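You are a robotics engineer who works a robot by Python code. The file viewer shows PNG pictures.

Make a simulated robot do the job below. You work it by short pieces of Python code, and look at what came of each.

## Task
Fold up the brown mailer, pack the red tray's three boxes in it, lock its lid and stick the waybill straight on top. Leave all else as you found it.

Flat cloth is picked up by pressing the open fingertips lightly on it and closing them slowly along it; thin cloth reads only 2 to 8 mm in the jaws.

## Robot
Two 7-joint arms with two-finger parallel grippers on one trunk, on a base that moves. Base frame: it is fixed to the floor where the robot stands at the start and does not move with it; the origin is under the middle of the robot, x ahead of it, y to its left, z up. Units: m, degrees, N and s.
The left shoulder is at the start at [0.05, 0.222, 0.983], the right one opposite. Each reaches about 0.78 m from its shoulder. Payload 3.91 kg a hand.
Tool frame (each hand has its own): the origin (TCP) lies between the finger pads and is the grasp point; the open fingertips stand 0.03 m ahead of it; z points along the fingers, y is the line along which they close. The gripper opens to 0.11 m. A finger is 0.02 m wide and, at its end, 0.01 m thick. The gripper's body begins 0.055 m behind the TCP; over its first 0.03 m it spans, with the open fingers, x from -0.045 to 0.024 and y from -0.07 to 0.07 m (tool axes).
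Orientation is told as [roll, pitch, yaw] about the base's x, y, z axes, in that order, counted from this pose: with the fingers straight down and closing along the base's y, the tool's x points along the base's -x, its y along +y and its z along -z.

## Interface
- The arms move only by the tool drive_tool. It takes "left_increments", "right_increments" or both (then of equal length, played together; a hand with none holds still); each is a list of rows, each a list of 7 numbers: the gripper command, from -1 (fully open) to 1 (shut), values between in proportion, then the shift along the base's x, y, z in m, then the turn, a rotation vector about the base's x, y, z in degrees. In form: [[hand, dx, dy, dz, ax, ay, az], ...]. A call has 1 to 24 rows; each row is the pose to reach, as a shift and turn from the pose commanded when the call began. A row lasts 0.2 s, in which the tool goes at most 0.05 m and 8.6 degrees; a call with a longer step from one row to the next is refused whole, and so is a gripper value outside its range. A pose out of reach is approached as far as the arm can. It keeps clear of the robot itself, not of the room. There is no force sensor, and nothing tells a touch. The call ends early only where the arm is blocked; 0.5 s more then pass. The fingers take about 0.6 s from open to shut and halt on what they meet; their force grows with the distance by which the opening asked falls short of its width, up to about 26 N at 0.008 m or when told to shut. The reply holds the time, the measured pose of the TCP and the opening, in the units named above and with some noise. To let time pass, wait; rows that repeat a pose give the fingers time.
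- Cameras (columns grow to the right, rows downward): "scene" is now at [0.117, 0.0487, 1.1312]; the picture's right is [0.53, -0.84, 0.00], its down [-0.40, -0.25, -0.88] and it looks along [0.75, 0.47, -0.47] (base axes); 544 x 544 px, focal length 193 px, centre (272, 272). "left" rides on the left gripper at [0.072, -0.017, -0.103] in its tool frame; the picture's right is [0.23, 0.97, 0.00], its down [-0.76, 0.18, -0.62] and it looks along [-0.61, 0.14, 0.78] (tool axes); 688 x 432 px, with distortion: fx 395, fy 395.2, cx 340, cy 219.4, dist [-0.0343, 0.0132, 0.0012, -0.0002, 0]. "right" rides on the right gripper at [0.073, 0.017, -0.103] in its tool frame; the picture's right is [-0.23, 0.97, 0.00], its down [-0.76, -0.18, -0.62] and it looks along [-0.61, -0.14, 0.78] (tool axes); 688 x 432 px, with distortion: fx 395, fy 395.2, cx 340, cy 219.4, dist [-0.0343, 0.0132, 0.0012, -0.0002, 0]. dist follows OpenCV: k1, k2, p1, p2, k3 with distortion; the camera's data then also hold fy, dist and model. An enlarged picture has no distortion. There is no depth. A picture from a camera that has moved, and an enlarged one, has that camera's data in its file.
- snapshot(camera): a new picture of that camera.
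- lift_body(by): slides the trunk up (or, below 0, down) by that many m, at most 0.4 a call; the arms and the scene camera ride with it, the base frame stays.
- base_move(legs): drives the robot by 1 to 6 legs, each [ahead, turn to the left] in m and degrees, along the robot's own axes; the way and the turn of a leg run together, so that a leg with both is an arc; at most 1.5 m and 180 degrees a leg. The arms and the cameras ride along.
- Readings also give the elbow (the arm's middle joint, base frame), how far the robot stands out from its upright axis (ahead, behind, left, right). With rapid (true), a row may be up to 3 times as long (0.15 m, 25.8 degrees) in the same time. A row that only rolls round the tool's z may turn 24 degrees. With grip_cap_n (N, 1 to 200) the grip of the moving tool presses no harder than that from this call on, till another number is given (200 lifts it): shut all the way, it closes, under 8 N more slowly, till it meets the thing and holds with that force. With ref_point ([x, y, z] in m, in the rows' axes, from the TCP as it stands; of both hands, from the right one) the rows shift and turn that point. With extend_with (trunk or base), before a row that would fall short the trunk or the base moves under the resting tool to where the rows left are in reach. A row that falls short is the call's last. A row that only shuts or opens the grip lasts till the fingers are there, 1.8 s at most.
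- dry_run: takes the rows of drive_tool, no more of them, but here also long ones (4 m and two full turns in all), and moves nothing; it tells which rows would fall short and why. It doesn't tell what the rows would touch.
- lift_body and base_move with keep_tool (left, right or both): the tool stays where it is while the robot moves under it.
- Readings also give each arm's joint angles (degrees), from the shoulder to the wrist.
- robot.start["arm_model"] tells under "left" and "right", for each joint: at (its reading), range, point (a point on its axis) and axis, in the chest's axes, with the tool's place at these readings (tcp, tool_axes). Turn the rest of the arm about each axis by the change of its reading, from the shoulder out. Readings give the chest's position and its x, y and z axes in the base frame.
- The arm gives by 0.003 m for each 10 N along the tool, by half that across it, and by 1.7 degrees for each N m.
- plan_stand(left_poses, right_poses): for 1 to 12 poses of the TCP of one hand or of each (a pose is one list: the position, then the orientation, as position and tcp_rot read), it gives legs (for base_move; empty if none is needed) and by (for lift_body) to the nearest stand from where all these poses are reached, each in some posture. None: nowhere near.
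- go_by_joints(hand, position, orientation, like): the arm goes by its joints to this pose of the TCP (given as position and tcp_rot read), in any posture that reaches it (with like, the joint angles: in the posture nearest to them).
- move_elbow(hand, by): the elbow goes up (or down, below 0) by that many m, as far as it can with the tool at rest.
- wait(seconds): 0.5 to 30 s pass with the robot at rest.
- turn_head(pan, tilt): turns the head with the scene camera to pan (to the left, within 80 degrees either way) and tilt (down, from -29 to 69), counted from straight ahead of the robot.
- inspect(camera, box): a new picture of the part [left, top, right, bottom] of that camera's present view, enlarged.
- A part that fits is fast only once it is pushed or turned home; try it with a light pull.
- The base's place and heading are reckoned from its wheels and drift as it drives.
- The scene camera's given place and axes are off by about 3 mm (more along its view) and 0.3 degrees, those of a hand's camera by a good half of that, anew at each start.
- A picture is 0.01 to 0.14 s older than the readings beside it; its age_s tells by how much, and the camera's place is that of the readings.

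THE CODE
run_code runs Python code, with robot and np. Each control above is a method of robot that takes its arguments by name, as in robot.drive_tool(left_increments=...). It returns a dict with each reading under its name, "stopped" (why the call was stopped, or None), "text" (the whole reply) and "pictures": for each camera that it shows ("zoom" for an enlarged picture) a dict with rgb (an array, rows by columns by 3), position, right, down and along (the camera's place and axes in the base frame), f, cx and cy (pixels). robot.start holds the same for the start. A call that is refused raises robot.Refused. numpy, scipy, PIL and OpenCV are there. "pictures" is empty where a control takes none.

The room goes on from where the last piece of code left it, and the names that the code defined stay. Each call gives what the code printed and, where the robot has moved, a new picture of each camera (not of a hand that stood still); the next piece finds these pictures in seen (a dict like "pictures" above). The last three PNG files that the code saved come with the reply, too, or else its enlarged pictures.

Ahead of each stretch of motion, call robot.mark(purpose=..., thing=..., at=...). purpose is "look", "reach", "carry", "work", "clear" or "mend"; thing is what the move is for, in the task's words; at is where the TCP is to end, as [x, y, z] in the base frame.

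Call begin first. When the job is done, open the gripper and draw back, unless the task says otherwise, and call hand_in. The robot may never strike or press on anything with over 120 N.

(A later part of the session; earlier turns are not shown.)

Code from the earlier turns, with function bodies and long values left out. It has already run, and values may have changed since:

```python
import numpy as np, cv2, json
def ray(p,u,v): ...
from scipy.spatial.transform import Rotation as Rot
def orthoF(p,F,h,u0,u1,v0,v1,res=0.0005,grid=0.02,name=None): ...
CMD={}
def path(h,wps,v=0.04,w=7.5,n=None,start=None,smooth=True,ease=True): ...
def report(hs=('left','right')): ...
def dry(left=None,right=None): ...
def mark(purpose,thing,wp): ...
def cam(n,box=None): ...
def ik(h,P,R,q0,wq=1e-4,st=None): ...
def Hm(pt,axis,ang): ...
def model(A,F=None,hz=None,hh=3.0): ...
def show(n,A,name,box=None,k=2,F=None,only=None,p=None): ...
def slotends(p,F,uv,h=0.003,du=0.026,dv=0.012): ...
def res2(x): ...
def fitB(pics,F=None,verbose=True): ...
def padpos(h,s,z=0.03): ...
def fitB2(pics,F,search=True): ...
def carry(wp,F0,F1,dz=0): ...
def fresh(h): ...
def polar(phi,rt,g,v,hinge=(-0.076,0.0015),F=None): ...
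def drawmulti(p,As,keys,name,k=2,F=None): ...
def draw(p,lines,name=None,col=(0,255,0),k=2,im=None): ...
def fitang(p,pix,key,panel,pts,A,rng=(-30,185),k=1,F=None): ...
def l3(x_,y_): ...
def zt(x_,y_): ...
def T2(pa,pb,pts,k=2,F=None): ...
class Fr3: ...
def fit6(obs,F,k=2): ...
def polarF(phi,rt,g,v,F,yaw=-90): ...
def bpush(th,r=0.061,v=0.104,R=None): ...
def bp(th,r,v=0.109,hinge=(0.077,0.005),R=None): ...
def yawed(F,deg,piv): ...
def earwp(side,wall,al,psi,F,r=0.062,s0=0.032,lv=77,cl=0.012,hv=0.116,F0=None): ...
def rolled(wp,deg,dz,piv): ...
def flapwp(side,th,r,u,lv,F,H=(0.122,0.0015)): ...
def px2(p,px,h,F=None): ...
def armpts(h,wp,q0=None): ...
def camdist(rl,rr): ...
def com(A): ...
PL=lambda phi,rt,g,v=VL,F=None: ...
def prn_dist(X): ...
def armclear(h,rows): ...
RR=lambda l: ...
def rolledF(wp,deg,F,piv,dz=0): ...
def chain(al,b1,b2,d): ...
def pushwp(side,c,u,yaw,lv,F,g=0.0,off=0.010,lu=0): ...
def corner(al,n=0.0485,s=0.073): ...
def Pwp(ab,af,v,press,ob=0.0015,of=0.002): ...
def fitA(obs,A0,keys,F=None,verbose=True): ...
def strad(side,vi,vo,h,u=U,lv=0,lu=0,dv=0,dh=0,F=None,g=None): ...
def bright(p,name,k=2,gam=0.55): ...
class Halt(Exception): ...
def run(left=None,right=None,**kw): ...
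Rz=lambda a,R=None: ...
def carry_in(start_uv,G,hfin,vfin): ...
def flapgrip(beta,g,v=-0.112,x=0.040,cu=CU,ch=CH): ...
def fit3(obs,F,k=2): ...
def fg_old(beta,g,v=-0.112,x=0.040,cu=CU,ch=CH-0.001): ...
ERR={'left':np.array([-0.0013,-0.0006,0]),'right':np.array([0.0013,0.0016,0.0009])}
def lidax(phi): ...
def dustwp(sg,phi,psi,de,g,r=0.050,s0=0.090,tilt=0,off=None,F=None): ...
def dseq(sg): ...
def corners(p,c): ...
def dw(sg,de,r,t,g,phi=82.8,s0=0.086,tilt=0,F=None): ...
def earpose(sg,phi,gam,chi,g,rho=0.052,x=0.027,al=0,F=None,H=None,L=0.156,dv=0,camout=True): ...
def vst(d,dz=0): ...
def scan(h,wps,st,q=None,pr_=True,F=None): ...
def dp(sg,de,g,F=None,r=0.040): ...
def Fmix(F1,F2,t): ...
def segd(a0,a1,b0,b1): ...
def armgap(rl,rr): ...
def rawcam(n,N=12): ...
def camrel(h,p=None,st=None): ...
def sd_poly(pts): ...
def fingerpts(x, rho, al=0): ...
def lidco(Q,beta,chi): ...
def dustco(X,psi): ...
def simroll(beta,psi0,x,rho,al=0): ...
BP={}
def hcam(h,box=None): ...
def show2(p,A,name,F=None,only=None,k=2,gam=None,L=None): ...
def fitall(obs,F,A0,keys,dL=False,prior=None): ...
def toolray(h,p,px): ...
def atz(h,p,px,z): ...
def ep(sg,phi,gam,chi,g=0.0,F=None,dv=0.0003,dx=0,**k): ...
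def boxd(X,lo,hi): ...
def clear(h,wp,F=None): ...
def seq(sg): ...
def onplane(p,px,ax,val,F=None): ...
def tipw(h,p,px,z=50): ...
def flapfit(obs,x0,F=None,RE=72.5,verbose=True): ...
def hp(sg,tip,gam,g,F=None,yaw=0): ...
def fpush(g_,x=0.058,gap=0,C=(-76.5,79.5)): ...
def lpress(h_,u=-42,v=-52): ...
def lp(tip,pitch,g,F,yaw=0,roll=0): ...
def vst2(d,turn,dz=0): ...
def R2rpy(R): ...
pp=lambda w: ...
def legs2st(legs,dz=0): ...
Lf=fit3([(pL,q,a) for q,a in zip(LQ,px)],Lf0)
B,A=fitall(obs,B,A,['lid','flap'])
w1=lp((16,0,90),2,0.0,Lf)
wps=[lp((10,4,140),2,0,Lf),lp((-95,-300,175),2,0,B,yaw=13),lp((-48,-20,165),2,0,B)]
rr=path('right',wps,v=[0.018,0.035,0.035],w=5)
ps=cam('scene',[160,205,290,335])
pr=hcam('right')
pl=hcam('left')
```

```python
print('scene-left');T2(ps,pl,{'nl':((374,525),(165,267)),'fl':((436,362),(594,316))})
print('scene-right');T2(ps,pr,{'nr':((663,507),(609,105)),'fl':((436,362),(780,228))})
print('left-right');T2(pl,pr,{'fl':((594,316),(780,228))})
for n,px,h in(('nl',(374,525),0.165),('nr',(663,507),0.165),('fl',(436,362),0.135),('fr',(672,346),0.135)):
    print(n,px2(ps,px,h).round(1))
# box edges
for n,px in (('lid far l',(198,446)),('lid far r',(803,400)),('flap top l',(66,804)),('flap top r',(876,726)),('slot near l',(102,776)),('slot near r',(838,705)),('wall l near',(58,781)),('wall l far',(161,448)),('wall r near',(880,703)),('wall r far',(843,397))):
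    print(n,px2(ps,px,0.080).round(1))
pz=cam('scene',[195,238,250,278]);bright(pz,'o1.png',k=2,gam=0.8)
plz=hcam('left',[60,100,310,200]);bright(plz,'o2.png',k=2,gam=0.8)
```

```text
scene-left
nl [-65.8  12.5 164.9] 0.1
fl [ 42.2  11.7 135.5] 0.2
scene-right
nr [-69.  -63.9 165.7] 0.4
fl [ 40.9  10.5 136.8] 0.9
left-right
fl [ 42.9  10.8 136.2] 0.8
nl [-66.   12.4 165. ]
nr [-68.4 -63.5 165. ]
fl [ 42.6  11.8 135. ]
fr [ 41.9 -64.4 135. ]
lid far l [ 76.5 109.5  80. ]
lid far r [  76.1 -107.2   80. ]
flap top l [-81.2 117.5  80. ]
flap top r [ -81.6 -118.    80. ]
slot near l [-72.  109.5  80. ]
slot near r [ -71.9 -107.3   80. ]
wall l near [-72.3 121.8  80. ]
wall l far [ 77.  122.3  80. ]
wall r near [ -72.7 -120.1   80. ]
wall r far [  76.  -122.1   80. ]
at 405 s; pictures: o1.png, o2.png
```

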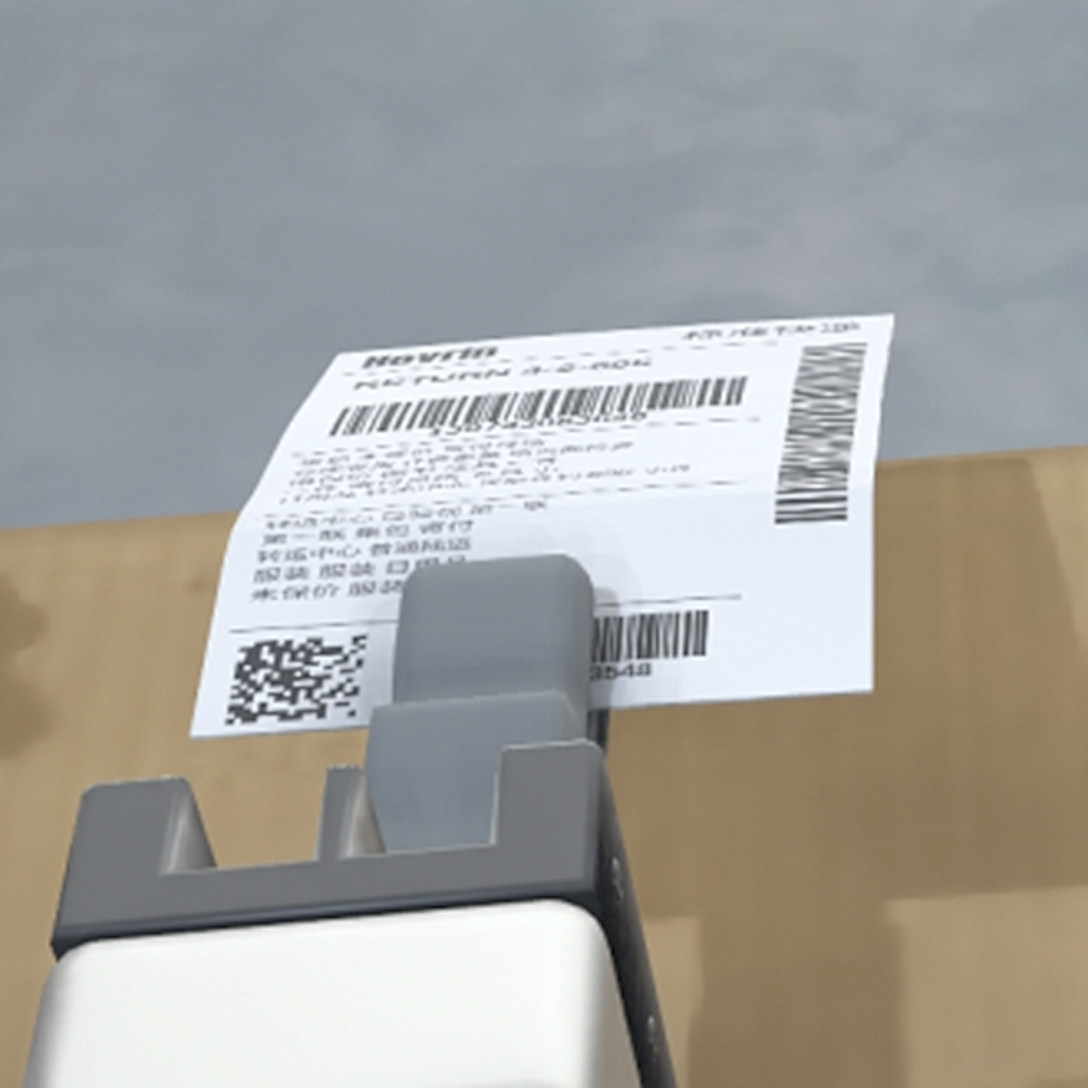

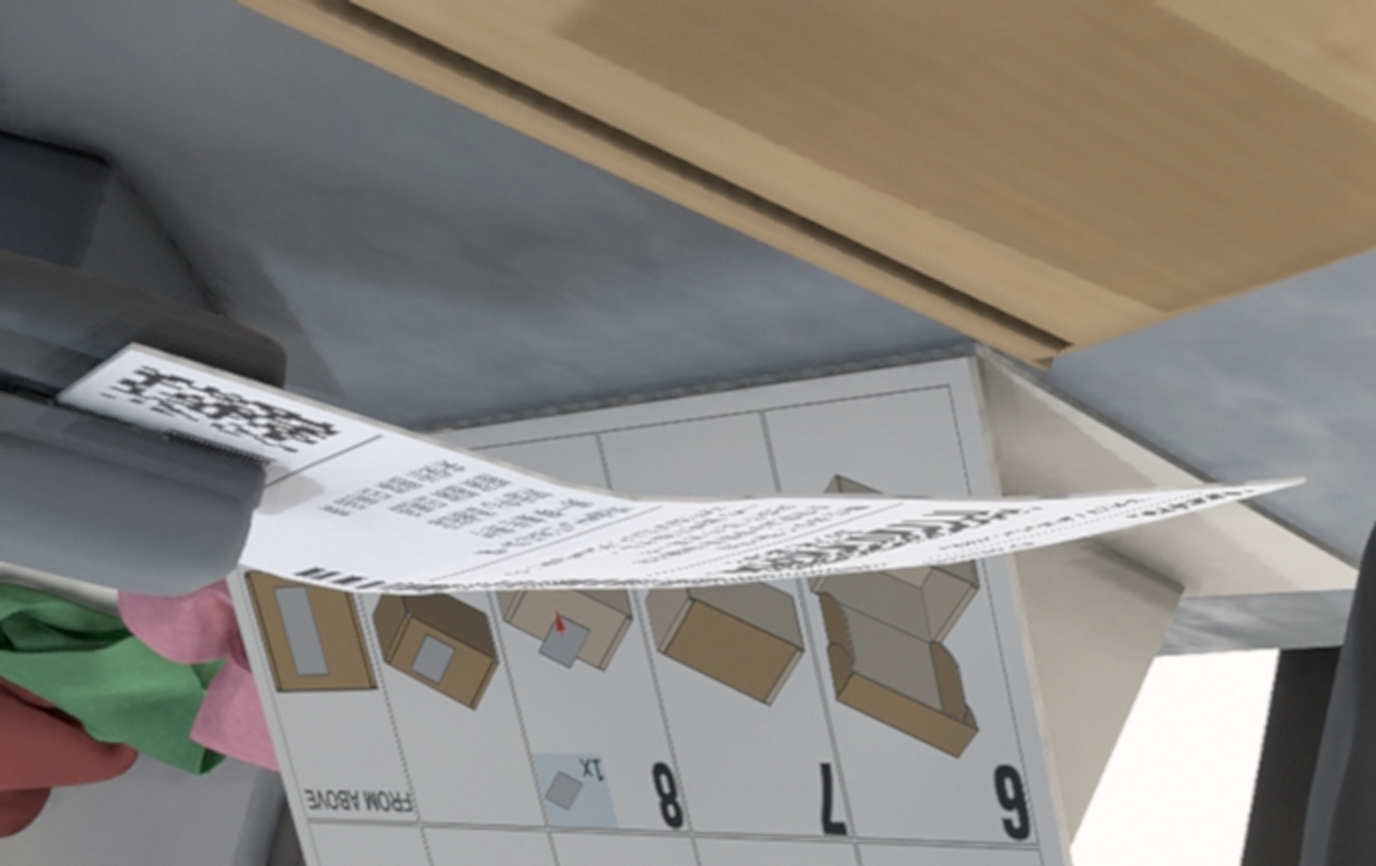

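```python
from scipy.optimize import least_squares
def lab(x):
    u,v,h,yaw,pit,rol,a1,a2,L,Wd=x
    R=Rot.from_euler('ZYX',[yaw,pit,rol],degrees=True).as_matrix()
    s=L/3;pts=[np.zeros(3)];a=0
    for da in(0,a1,a2):
        a+=np.radians(da);pts.append(pts[-1]+s*np.array([np.cos(a),0,-np.sin(a)]))
    out={}
    for i,p in enumerate(pts):
        for n,sg in(('l',1),('r',-1)):
            out[n+str(i)]=np.array([u,v,h])+R@(p+[0,sg*Wd/2,0])
    return out
obs=[(pz,'l0',(190,738),1),(pz,'r0',(872,691),1),(pz,'l3',(336,353),1),(pz,'r3',(893,314),1),(pz,'l1',(237,520),.3),
     (plz,'l0',(132,344),1),(plz,'l3',(1305,480),1),(plz,'l1',(610,494),.3),(pr,'r0',(609,105),1),(pr,'l3',(780,228),1),(pr,'r1',(621,48),.5)]
def res(x,pri=True):
    M=lab(x);r=[]
    for p,n,px,w in obs:
        o,d=ray(p,(px[0]+.5)/2-.5,(px[1]+.5)/2-.5);d=d/np.linalg.norm(d);X=B.w(M[n]/1000);e=(X-o)-d*((X-o)@d);r+=list(e*1000*w)
    r+=[(x[8]-113)*.5,(x[9]-76)*.5]
    return np.array(r)
s=least_squares(res,[-67,-25,165,0,2,0,15,5,113,76]);print(s.x.round(2),np.abs(s.fun).max().round(2));print(s.fun.reshape(-1)[:33].reshape(-1,3).round(1))
print({k:v.round(1) for k,v in lab(s.x).items()})
P,R=BP['right'];print('right BP tip',(B.l(P+R@[0,0,.03])*1000).round(1),(B.R.T@R).round(3))
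```

```text
[-66.49 -25.31 165.13  -0.73   0.97   0.02  21.2    0.   113.55  75.87] 1.06
[[ 0.2  0.1  0.3]
 [ 0.5  0.   0.6]
 [ 0.5 -0.5  0.5]
 [ 0.3 -0.5  0.3]
 [-0.   0.2  0. ]
 [-0.7 -0.1  0. ]
 [-0.4 -0.5  0.4]
 [ 0.4  0.1  0.3]
 [-0.1  0.5 -0.9]
 [-0.6  0.9 -1.1]
 [ 0.1 -0.2 -0.3]]
{'l0': array([-66. ,  12.6, 165.1]), 'r0': array([-67. , -63.2, 165.1]), 'l1': array([-28.2,  12.1, 164.5]), 'r1': array([-29.1, -63.7, 164.5]), 'l2': array([  6.9,  11.7, 150.2]), 'r2': array([  5.9, -64.2, 150.2]), 'l3': array([ 41.9,  11.2, 135.9]), 'r3': array([ 41. , -64.6, 135.9])}
right BP tip [-49.3 -20.6 165.3] [[ 0.003 -0.037  0.999]
 [-1.    -0.003  0.003]
 [ 0.003 -0.999 -0.037]]
at 405 s; pictures: none, as the robot has not moved
```

```python
ERR['right']=np.zeros(3)
Pl,Rl=BP['left'];print('left BP-CMD',((Pl-CMD['left'][0])@B.R*1000).round(1), 'BP tip',(B.l(Pl+Rl@[0,0,.03])*1000).round(1))
ERR['left']=np.zeros(3)
YW=0.7
wr=[lp((-35.5,-15,118),2,0,B,yaw=YW),lp((-35.7,-15,109),2,0,B,yaw=YW),lp((-38.5,-15,100),8,0,B,yaw=YW),lp((-40.2,-15,93),16,0,B,yaw=YW)]
rr=path('right',wr,v=[0.016,0.008,0.006,0.006],w=4)
wl=[hp(1,(15,62,155),-52,0,yaw=-55),hp(1,(38,-22,112),-55,0,yaw=-55)]
rl=path('left',wl,v=[0.010,0.022],w=4)
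print(len(rr),len(rl))
for a,b in zip(rl,rr+[rr[-1]]*5): print((B.l(a[0]+a[1]@[0,0,.03])*1000).round(0),(B.l(b[0]+b[1]@[0,0,.03])*1000).round(1),clear('left',a),clear('right',b))
N=max(len(rr),len(rl));armgap(rl+[rl[-1]]*(N-len(rl)),rr+[rr[-1]]*(N-len(rr)))
dry(left=rl,right=rr)
print(clear('left',hp(1,(38,-22,83),-55,0,yaw=-55)),clear('left',hp(1,(-38,-22,83),-55,0,yaw=-55)))
```

```text
left BP-CMD [ 0.1  0.4 -0.4] BP tip [  3.6  95.6 161.4]
8 9
[  6.  90. 161.] [-42.4 -17.8 146.5] [126, 186, 129, 211, 280] [84, 106, 49, 87, 142]
[  8.  82. 160.] [-37.7 -15.9 131.5] [122, 186, 128, 210, 280] [73, 90, 44, 73, 127]
[ 11.  73. 158.] [-35.6 -15.  119.8] [118, 186, 127, 209, 279] [67, 78, 41, 61, 117]
[ 15.  63. 155.] [-35.6 -15.  111.1] [112, 185, 125, 207, 278] [66, 70, 41, 52, 111]
[ 19.  51. 151.] [-36.7 -15.  104.7] [106, 182, 122, 204, 276] [67, 70, 43, 50, 113]
[ 23.  36. 144.] [-38.6 -15.   99.7] [97, 177, 116, 198, 270] [70, 74, 45, 51, 121]
[ 27.  18. 135.] [-39.5 -15.   95.8] [88, 170, 107, 189, 263] [71, 80, 47, 53, 128]
[ 33.  -1. 124.] [-40.2 -15.   93. ] [78, 160, 97, 179, 253] [73, 86, 49, 57, 136]
[ 38. -22. 112.] [-40.2 -15.   93. ] [68, 150, 86, 168, 242] [73, 86, 49, 57, 136]
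[204, 202, 201, 199, 194, 185, 174, 162, 156] [ 38.  20. -20. 100.  46. -94. -16.] [ 21.  -6. -67.  97. -47. -73. -28.]
every row is in reach
[39, 121, 57, 139, 213] [59, 121, 57, 139, 213]
at 405 s; pictures: scene
```

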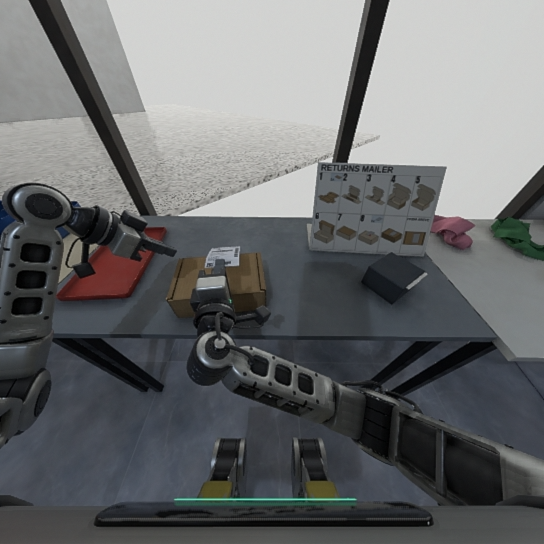

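```python
mark('carry','waybill',wr[-1])
run(left=rl,right=rr)
report()
ps=cam('scene',[160,215,290,345]);bright(ps,'o1.png',k=2,gam=0.8)
pr=hcam('right');bright(pr,'o2.png',k=2,gam=0.8)
pl=hcam('left');bright(pl,'o3.png',k=2,gam=0.8)
```

```text
left tip(box mm) [ 40.8 -19.5 112.8] err(box mm) [2.7 2.5 0.7] rot err [-0.1 -0.1  0.1] gap 0.0 q [37.9, 20.5, -20.0, 99.3, 47.0, -93.0, -15.7]
right tip(box mm) [-37.7 -15.3  91.2] err(box mm) [ 2.4 -0.3 -1.9] rot err [ 0.1 -0.1 -0.1] gap 0.0003 q [21.3, -6.4, -66.8, 96.4, -47.0, -72.5, -27.5]
left tip(box mm) [ 40.8 -19.5 112.8] err(box mm) [2.7 2.5 0.7] rot err [-0.1 -0.1  0.1] gap 0.0 q [37.9, 20.5, -20.0, 99.3, 47.0, -93.0, -15.7]
right tip(box mm) [-37.7 -15.3  91.2] err(box mm) [ 2.4 -0.3 -1.9] rot err [ 0.1 -0.1 -0.1] gap 0.0003 q [21.3, -6.4, -66.8, 96.4, -47.0, -72.5, -27.5]
at 407 s; pictures: scene, right, left, o1.png, o2.png, o3.png
```

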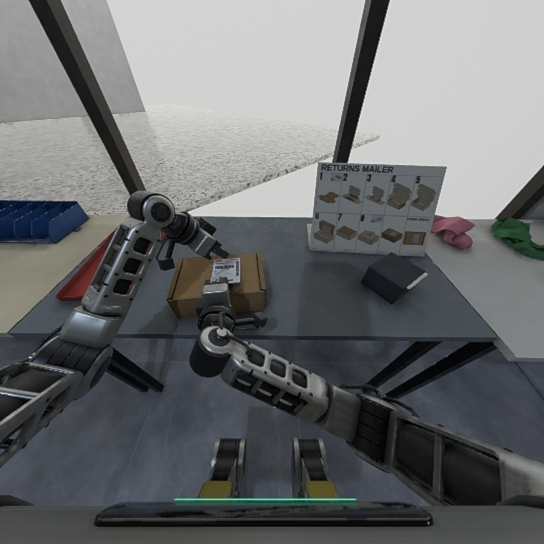

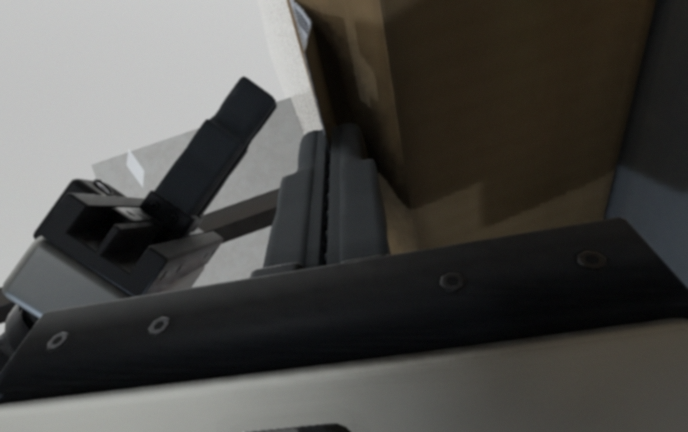

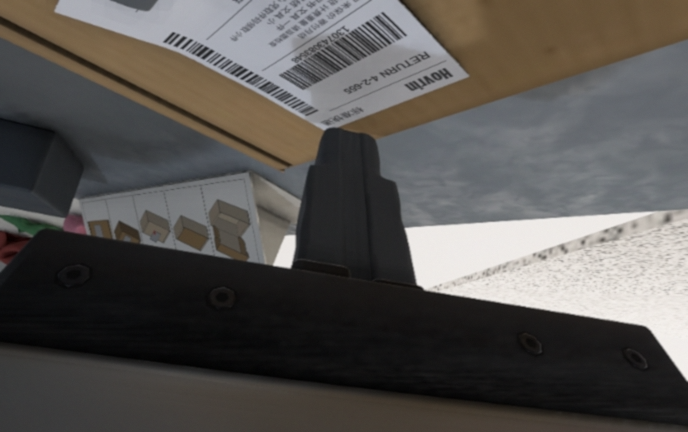

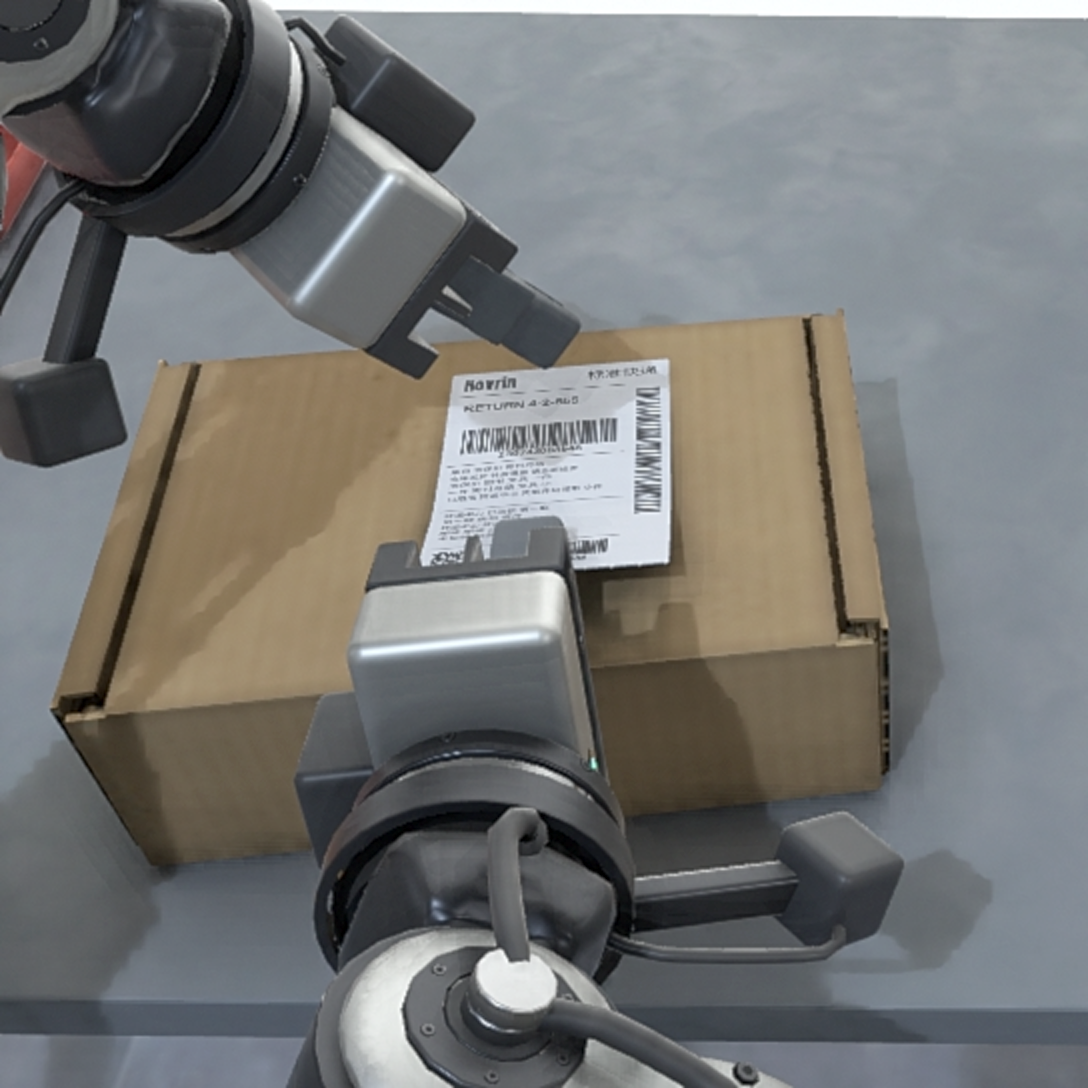

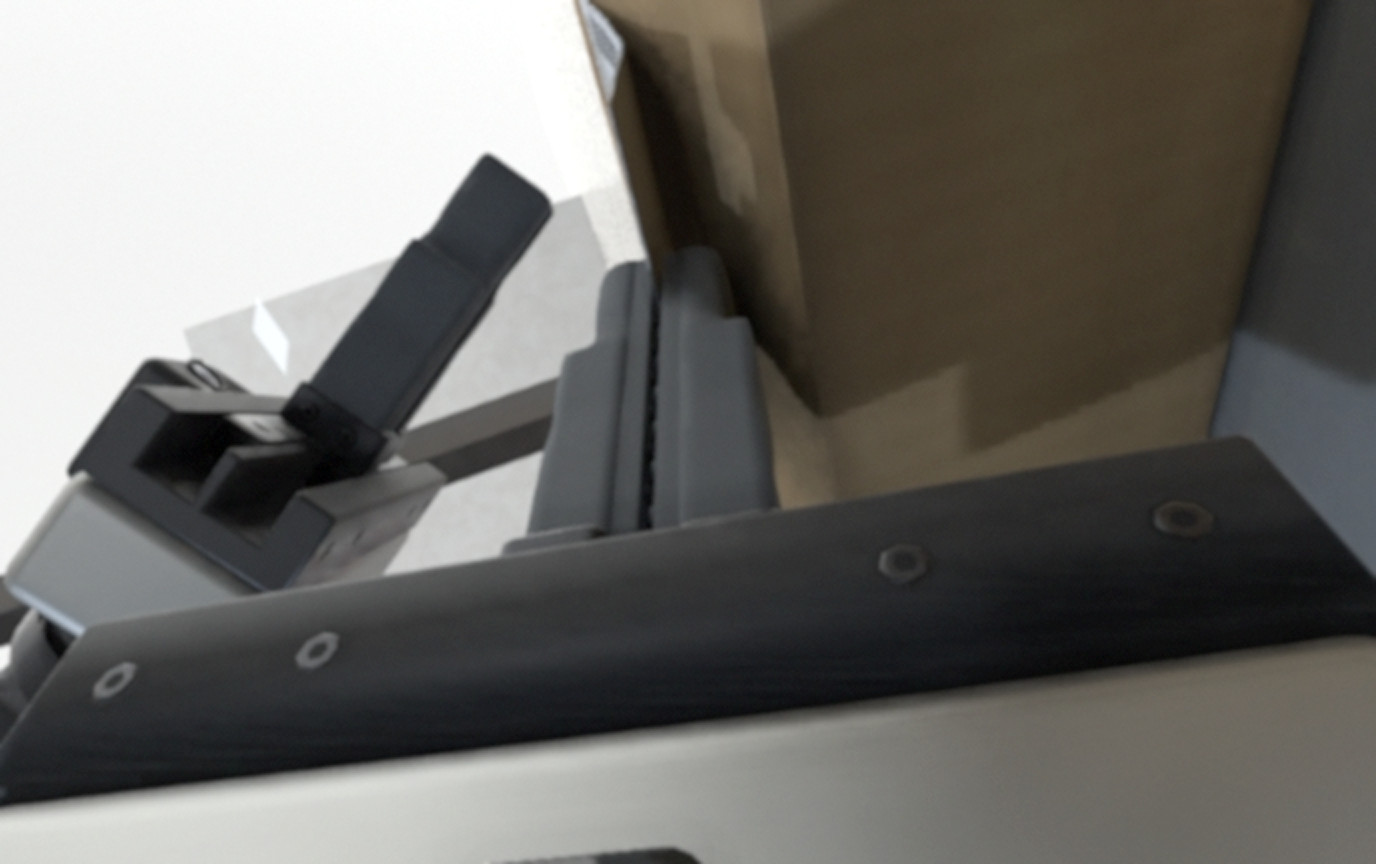

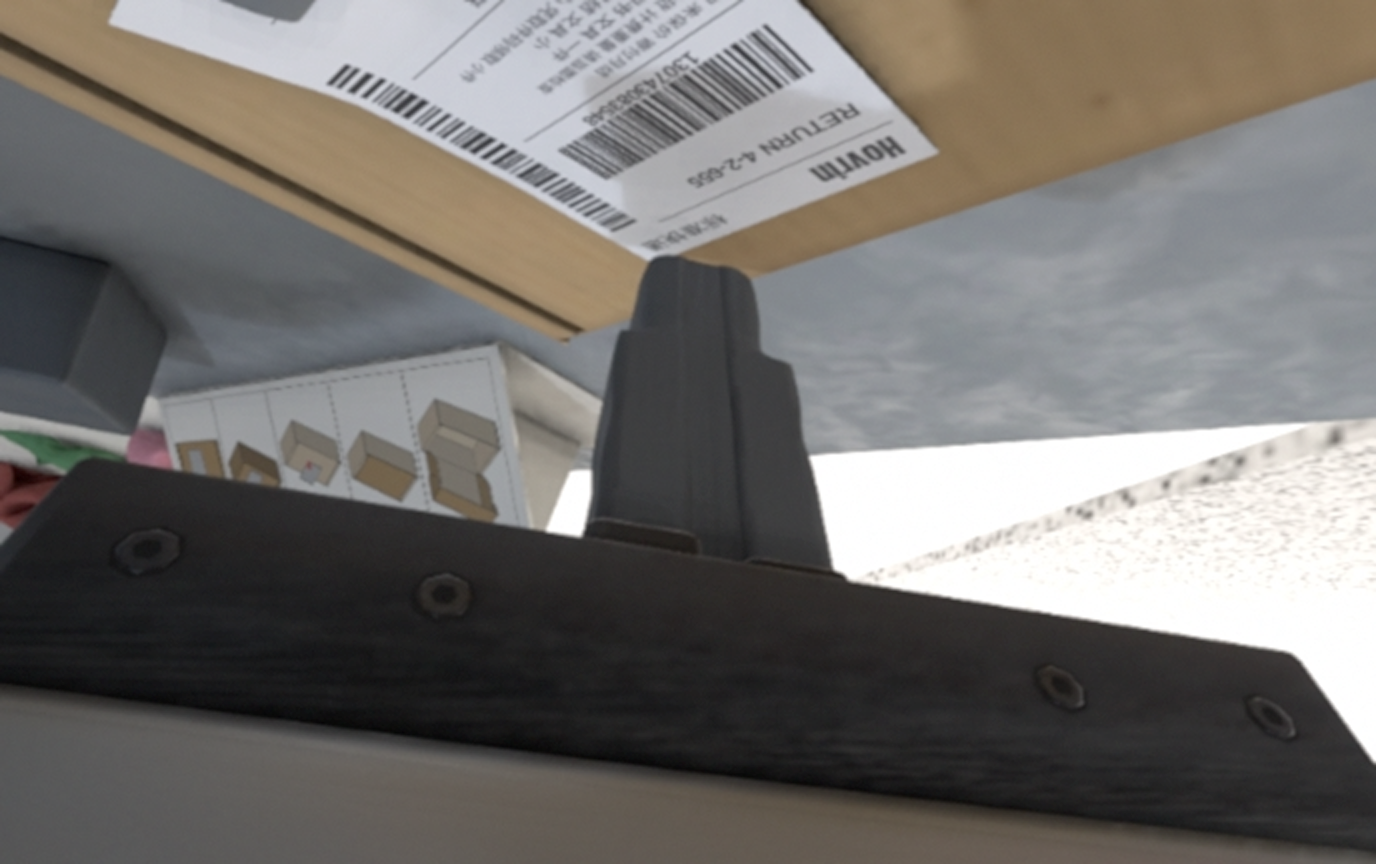

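```python
pz=cam('scene',[200,250,250,292]);bright(pz,'o1.png',k=2,gam=0.8)
T2(ps,pl,{'fl':((453,375),(939,152)),'nr':((669,563),(109,31))})
for n,px in(('fl',(453,375)),('fr',(668,359))): print(n,px2(ps,px,0.0805).round(1))
for n,px in(('fl',(939,152)),('far edge',(690,252)),('left edge',(806,3)),('right edge',(620,245)),('right edge2',(480,163)),('lid far a',(1370,81)),('lid far b',(765,274))): print(n,px2(pl,px,0.0805).round(1))
for h in BP:
    P,R=BP[h];print(h,(B.l(P+R@[0,0,.03])*1000).round(1))
orthoF(ps,B,0.0805,-0.095,0.095,-0.135,0.135,res=0.00025,name='o2.png');
```

```text
fl [57.3 18.4 81.8] 0.7
nr [-53.8 -58.   95.6] 1.5
fl [57.7 18.6 80.5]
fr [ 57.2 -57.1  80.5]
fl [59.7 17.3 80.5]
far edge [ 60.8 -47.   80.5]
left edge [18.2 17.3 80.5]
right edge [ 49.2 -59.5  80.5]
right edge2 [ 10.5 -60.6  80.5]
lid far a [79.4 76.4 80.5]
lid far b [ 78.3 -38.1  80.5]
left [ 39.7 -20.1 111.5]
right [-38.3 -14.8  92.1]
at 407 s; pictures: o1.png, o2.png
```

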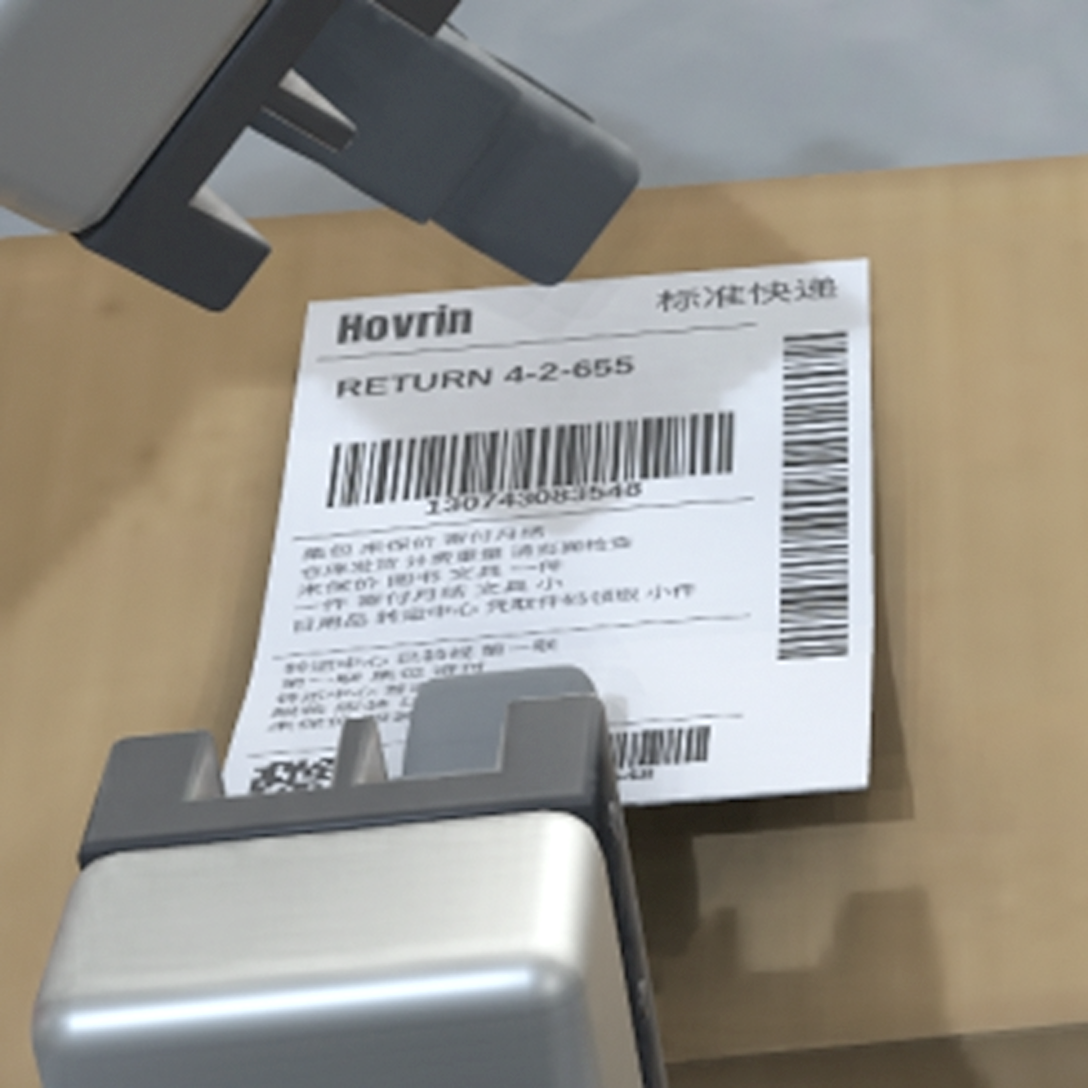

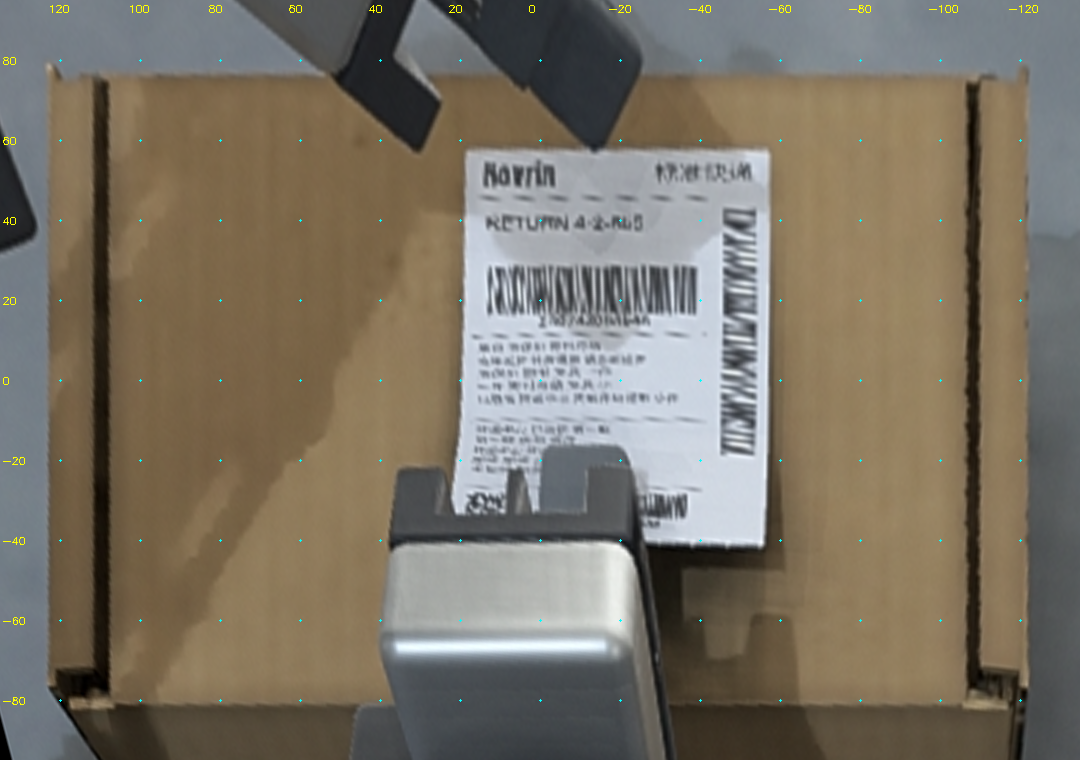

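```python
wl=[hp(1,(38,-22,94),-55,0,yaw=-55),hp(1,(38,-22,83.5),-55,0,yaw=-55)]
mark('work','waybill',wl[-1])
run(left=path('left',wl,v=[0.012,0.005],smooth=False))
report()
ps=cam('scene',[160,215,290,345]);bright(ps,'o1.png',k=2,gam=0.8)
pr=hcam('right');bright(pr,'o2.png',k=2,gam=0.8)
pl=hcam('left');bright(pl,'o3.png',k=2,gam=0.8)
for h in BP:
    P,R=BP[h];print(h,(B.l(P+R@[0,0,.03])*1000).round(1))
```

```text
left tip(box mm) [ 39.7 -20.7  87.2] err(box mm) [1.5 1.4 3.5] rot err [-0.3 -0.4  0.1] gap 0.0 q [34.9, 20.8, -20.6, 98.5, 46.1, -89.3, -17.4]
right tip(box mm) [-37.9 -15.3  91.4] err(box mm) [ 2.2 -0.4 -1.8] rot err [-0.1 -0.3  0.1] gap 0.0003 q [21.3, -6.4, -66.8, 96.4, -47.0, -72.4, -27.4]
left tip(box mm) [ 39.7 -20.7  87.2] err(box mm) [1.5 1.4 3.5] rot err [-0.3 -0.4  0.1] gap 0.0 q [34.9, 20.8, -20.6, 98.5, 46.1, -89.3, -17.4]
right tip(box mm) [-37.9 -15.3  91.4] err(box mm) [ 2.2 -0.4 -1.8] rot err [-0.1 -0.3  0.1] gap 0.0003 q [21.3, -6.4, -66.8, 96.4, -47.0, -72.4, -27.4]
left [ 38.5 -20.5  86.8]
right [-38.5 -14.5  92.5]
at 408 s; pictures: scene, left, o1.png, o2.png, o3.png
```

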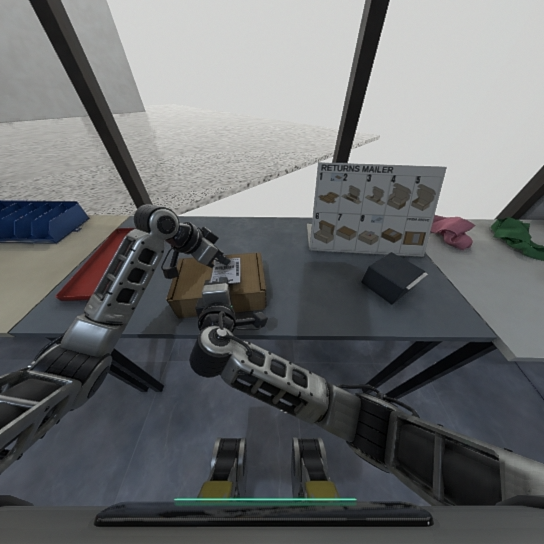

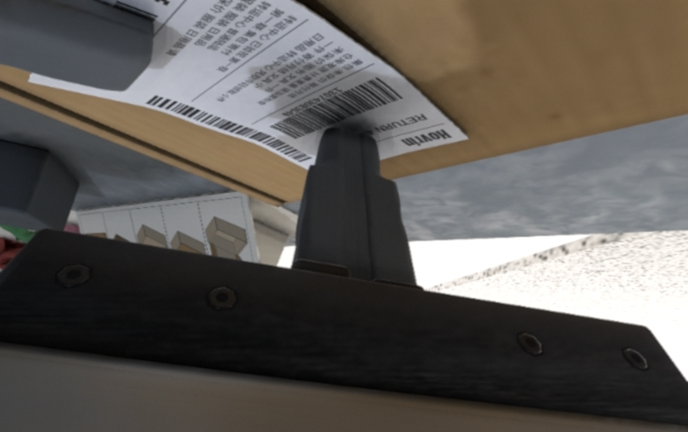

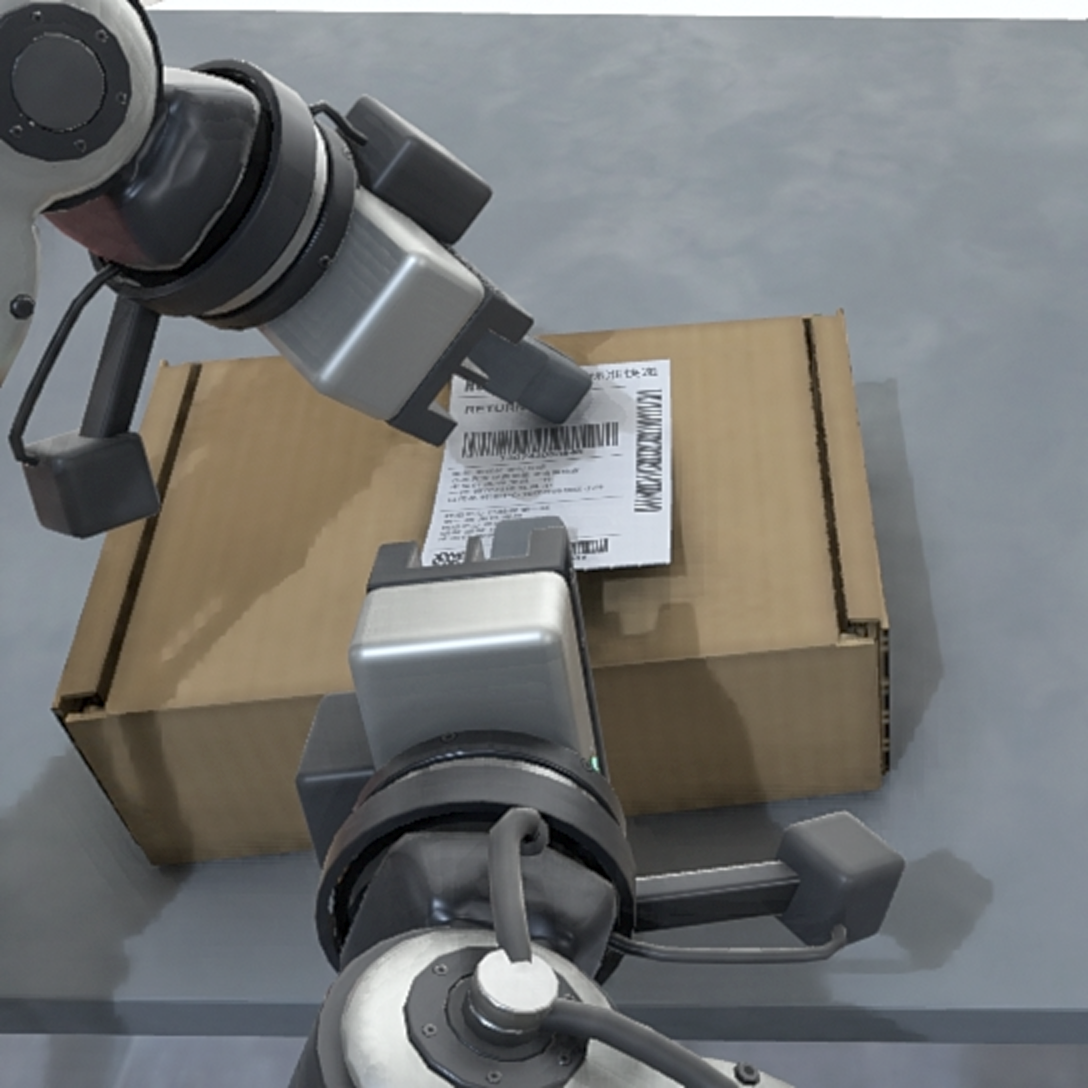

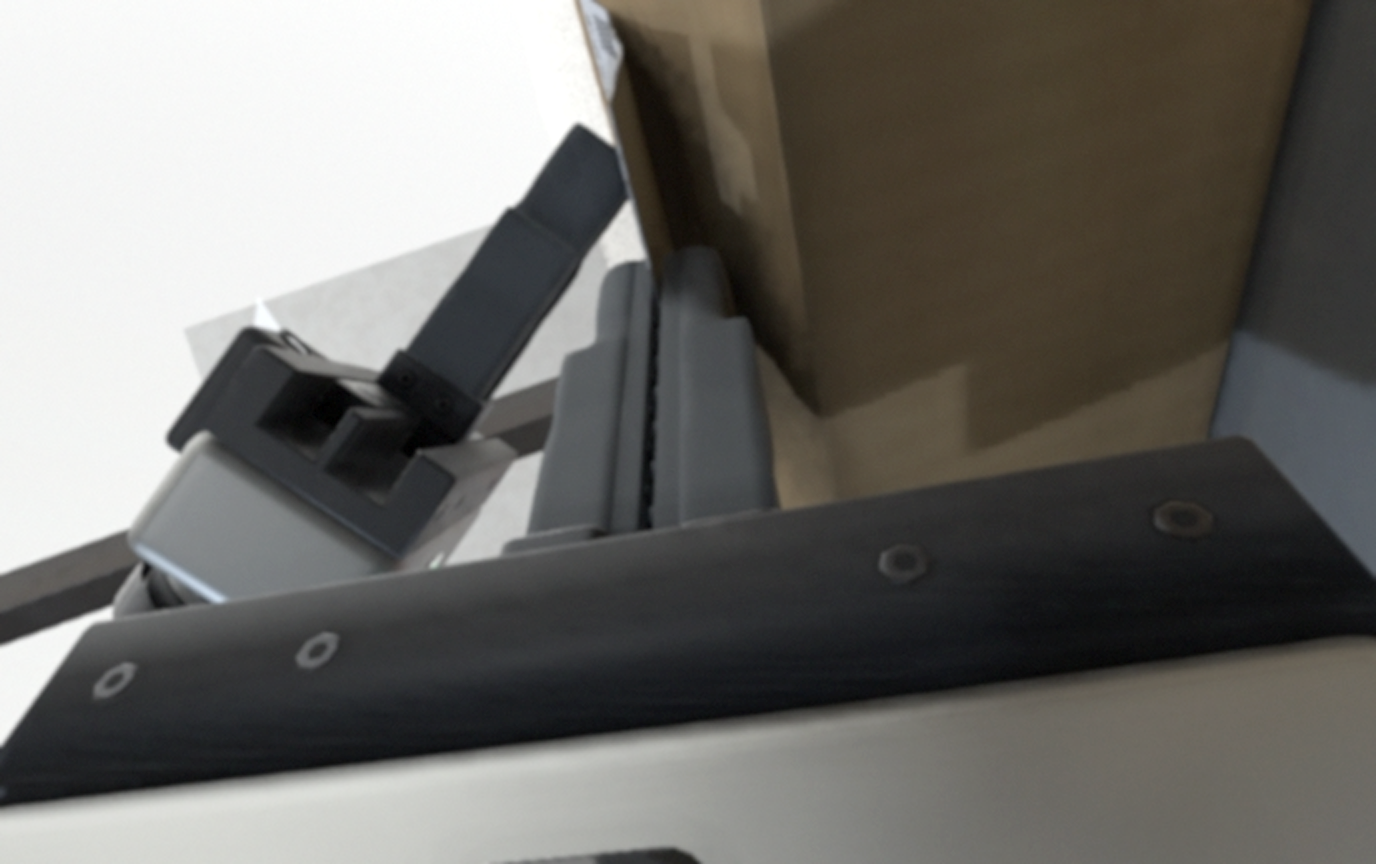

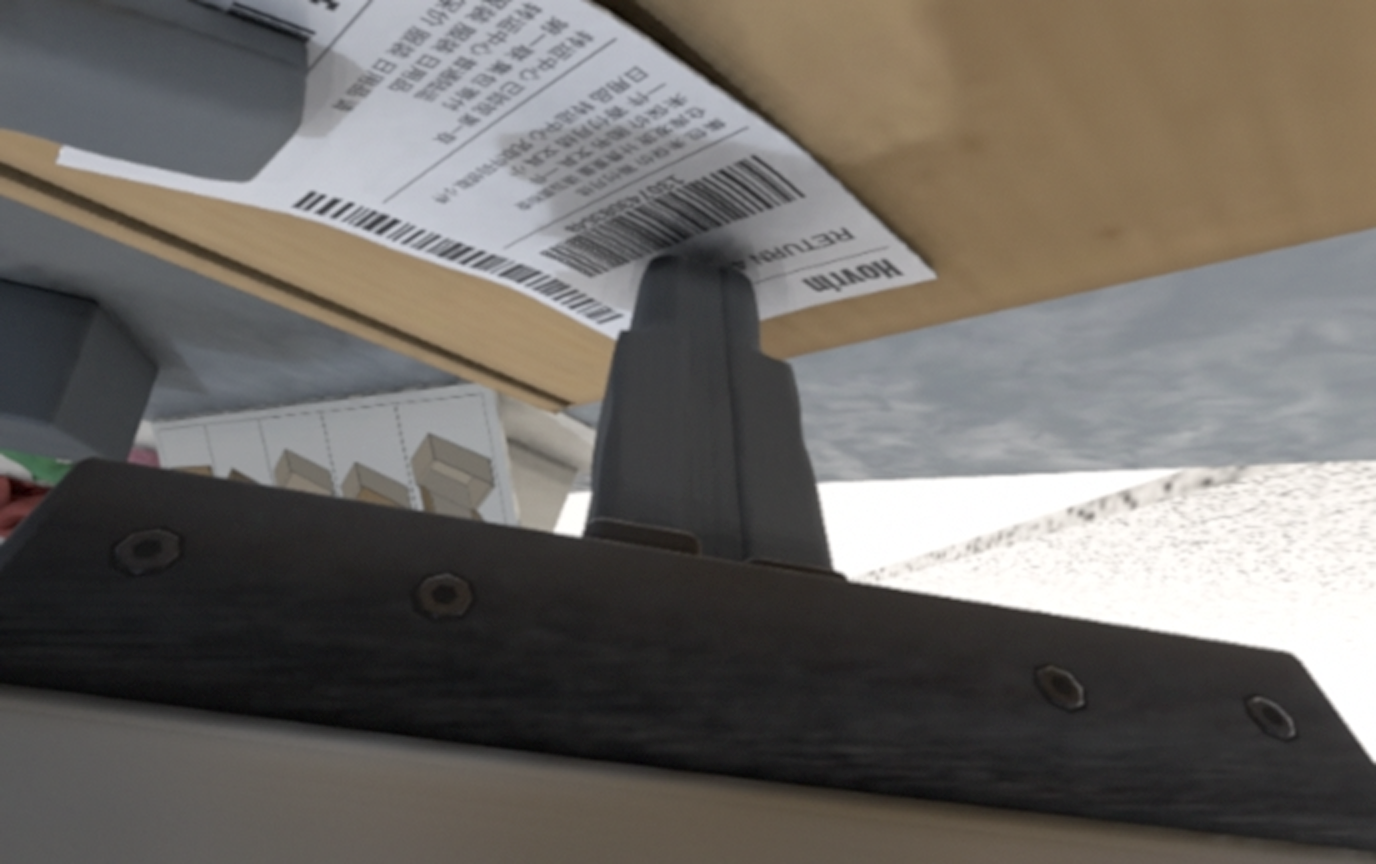

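```python
w1=lp((-39.5,-15,97),16,0.009,B,yaw=YW);w2=lp((-60,-15,100.5),16,0.010,B,yaw=YW);w3=lp((-92,-17,108),16,0.012,B,yaw=YW)
mark('clear','waybill',w3)
rr=path('right',[w1],n=2)+path('right',[w2,w3],v=[0.009,0.016],start=w1)
print(len(rr))
run(right=rr)
report()
ps=cam('scene',[160,215,290,345]);bright(ps,'o1.png',k=2,gam=0.8)
pr=hcam('right');bright(pr,'o2.png',k=2,gam=0.8)
pl=hcam('left');bright(pl,'o3.png',k=2,gam=0.8)
```

```text
7
left tip(box mm) [ 39.6 -20.7  87. ] err(box mm) [1.5 1.4 3.4] rot err [-0.2 -0.4 -0. ] gap 0.0 q [34.8, 20.8, -20.5, 98.5, 46.1, -89.1, -17.5]
right tip(box mm) [-91.6 -15.7 108.4] err(box mm) [0.3 1.2 0.2] rot err [ 0.  -0.3  0.2] gap 0.0122 q [18.4, -3.9, -72.7, 106.4, -49.6, -80.5, -28.9]
left tip(box mm) [ 39.6 -20.7  87. ] err(box mm) [1.5 1.4 3.4] rot err [-0.2 -0.4 -0. ] gap 0.0 q [34.8, 20.8, -20.5, 98.5, 46.1, -89.1, -17.5]
right tip(box mm) [-91.6 -15.7 108.4] err(box mm) [0.3 1.2 0.2] rot err [ 0.  -0.3  0.2] gap 0.0122 q [18.4, -3.9, -72.7, 106.4, -49.6, -80.5, -28.9]
at 410 s; pictures: scene, right, o1.png, o2.png, o3.png
```

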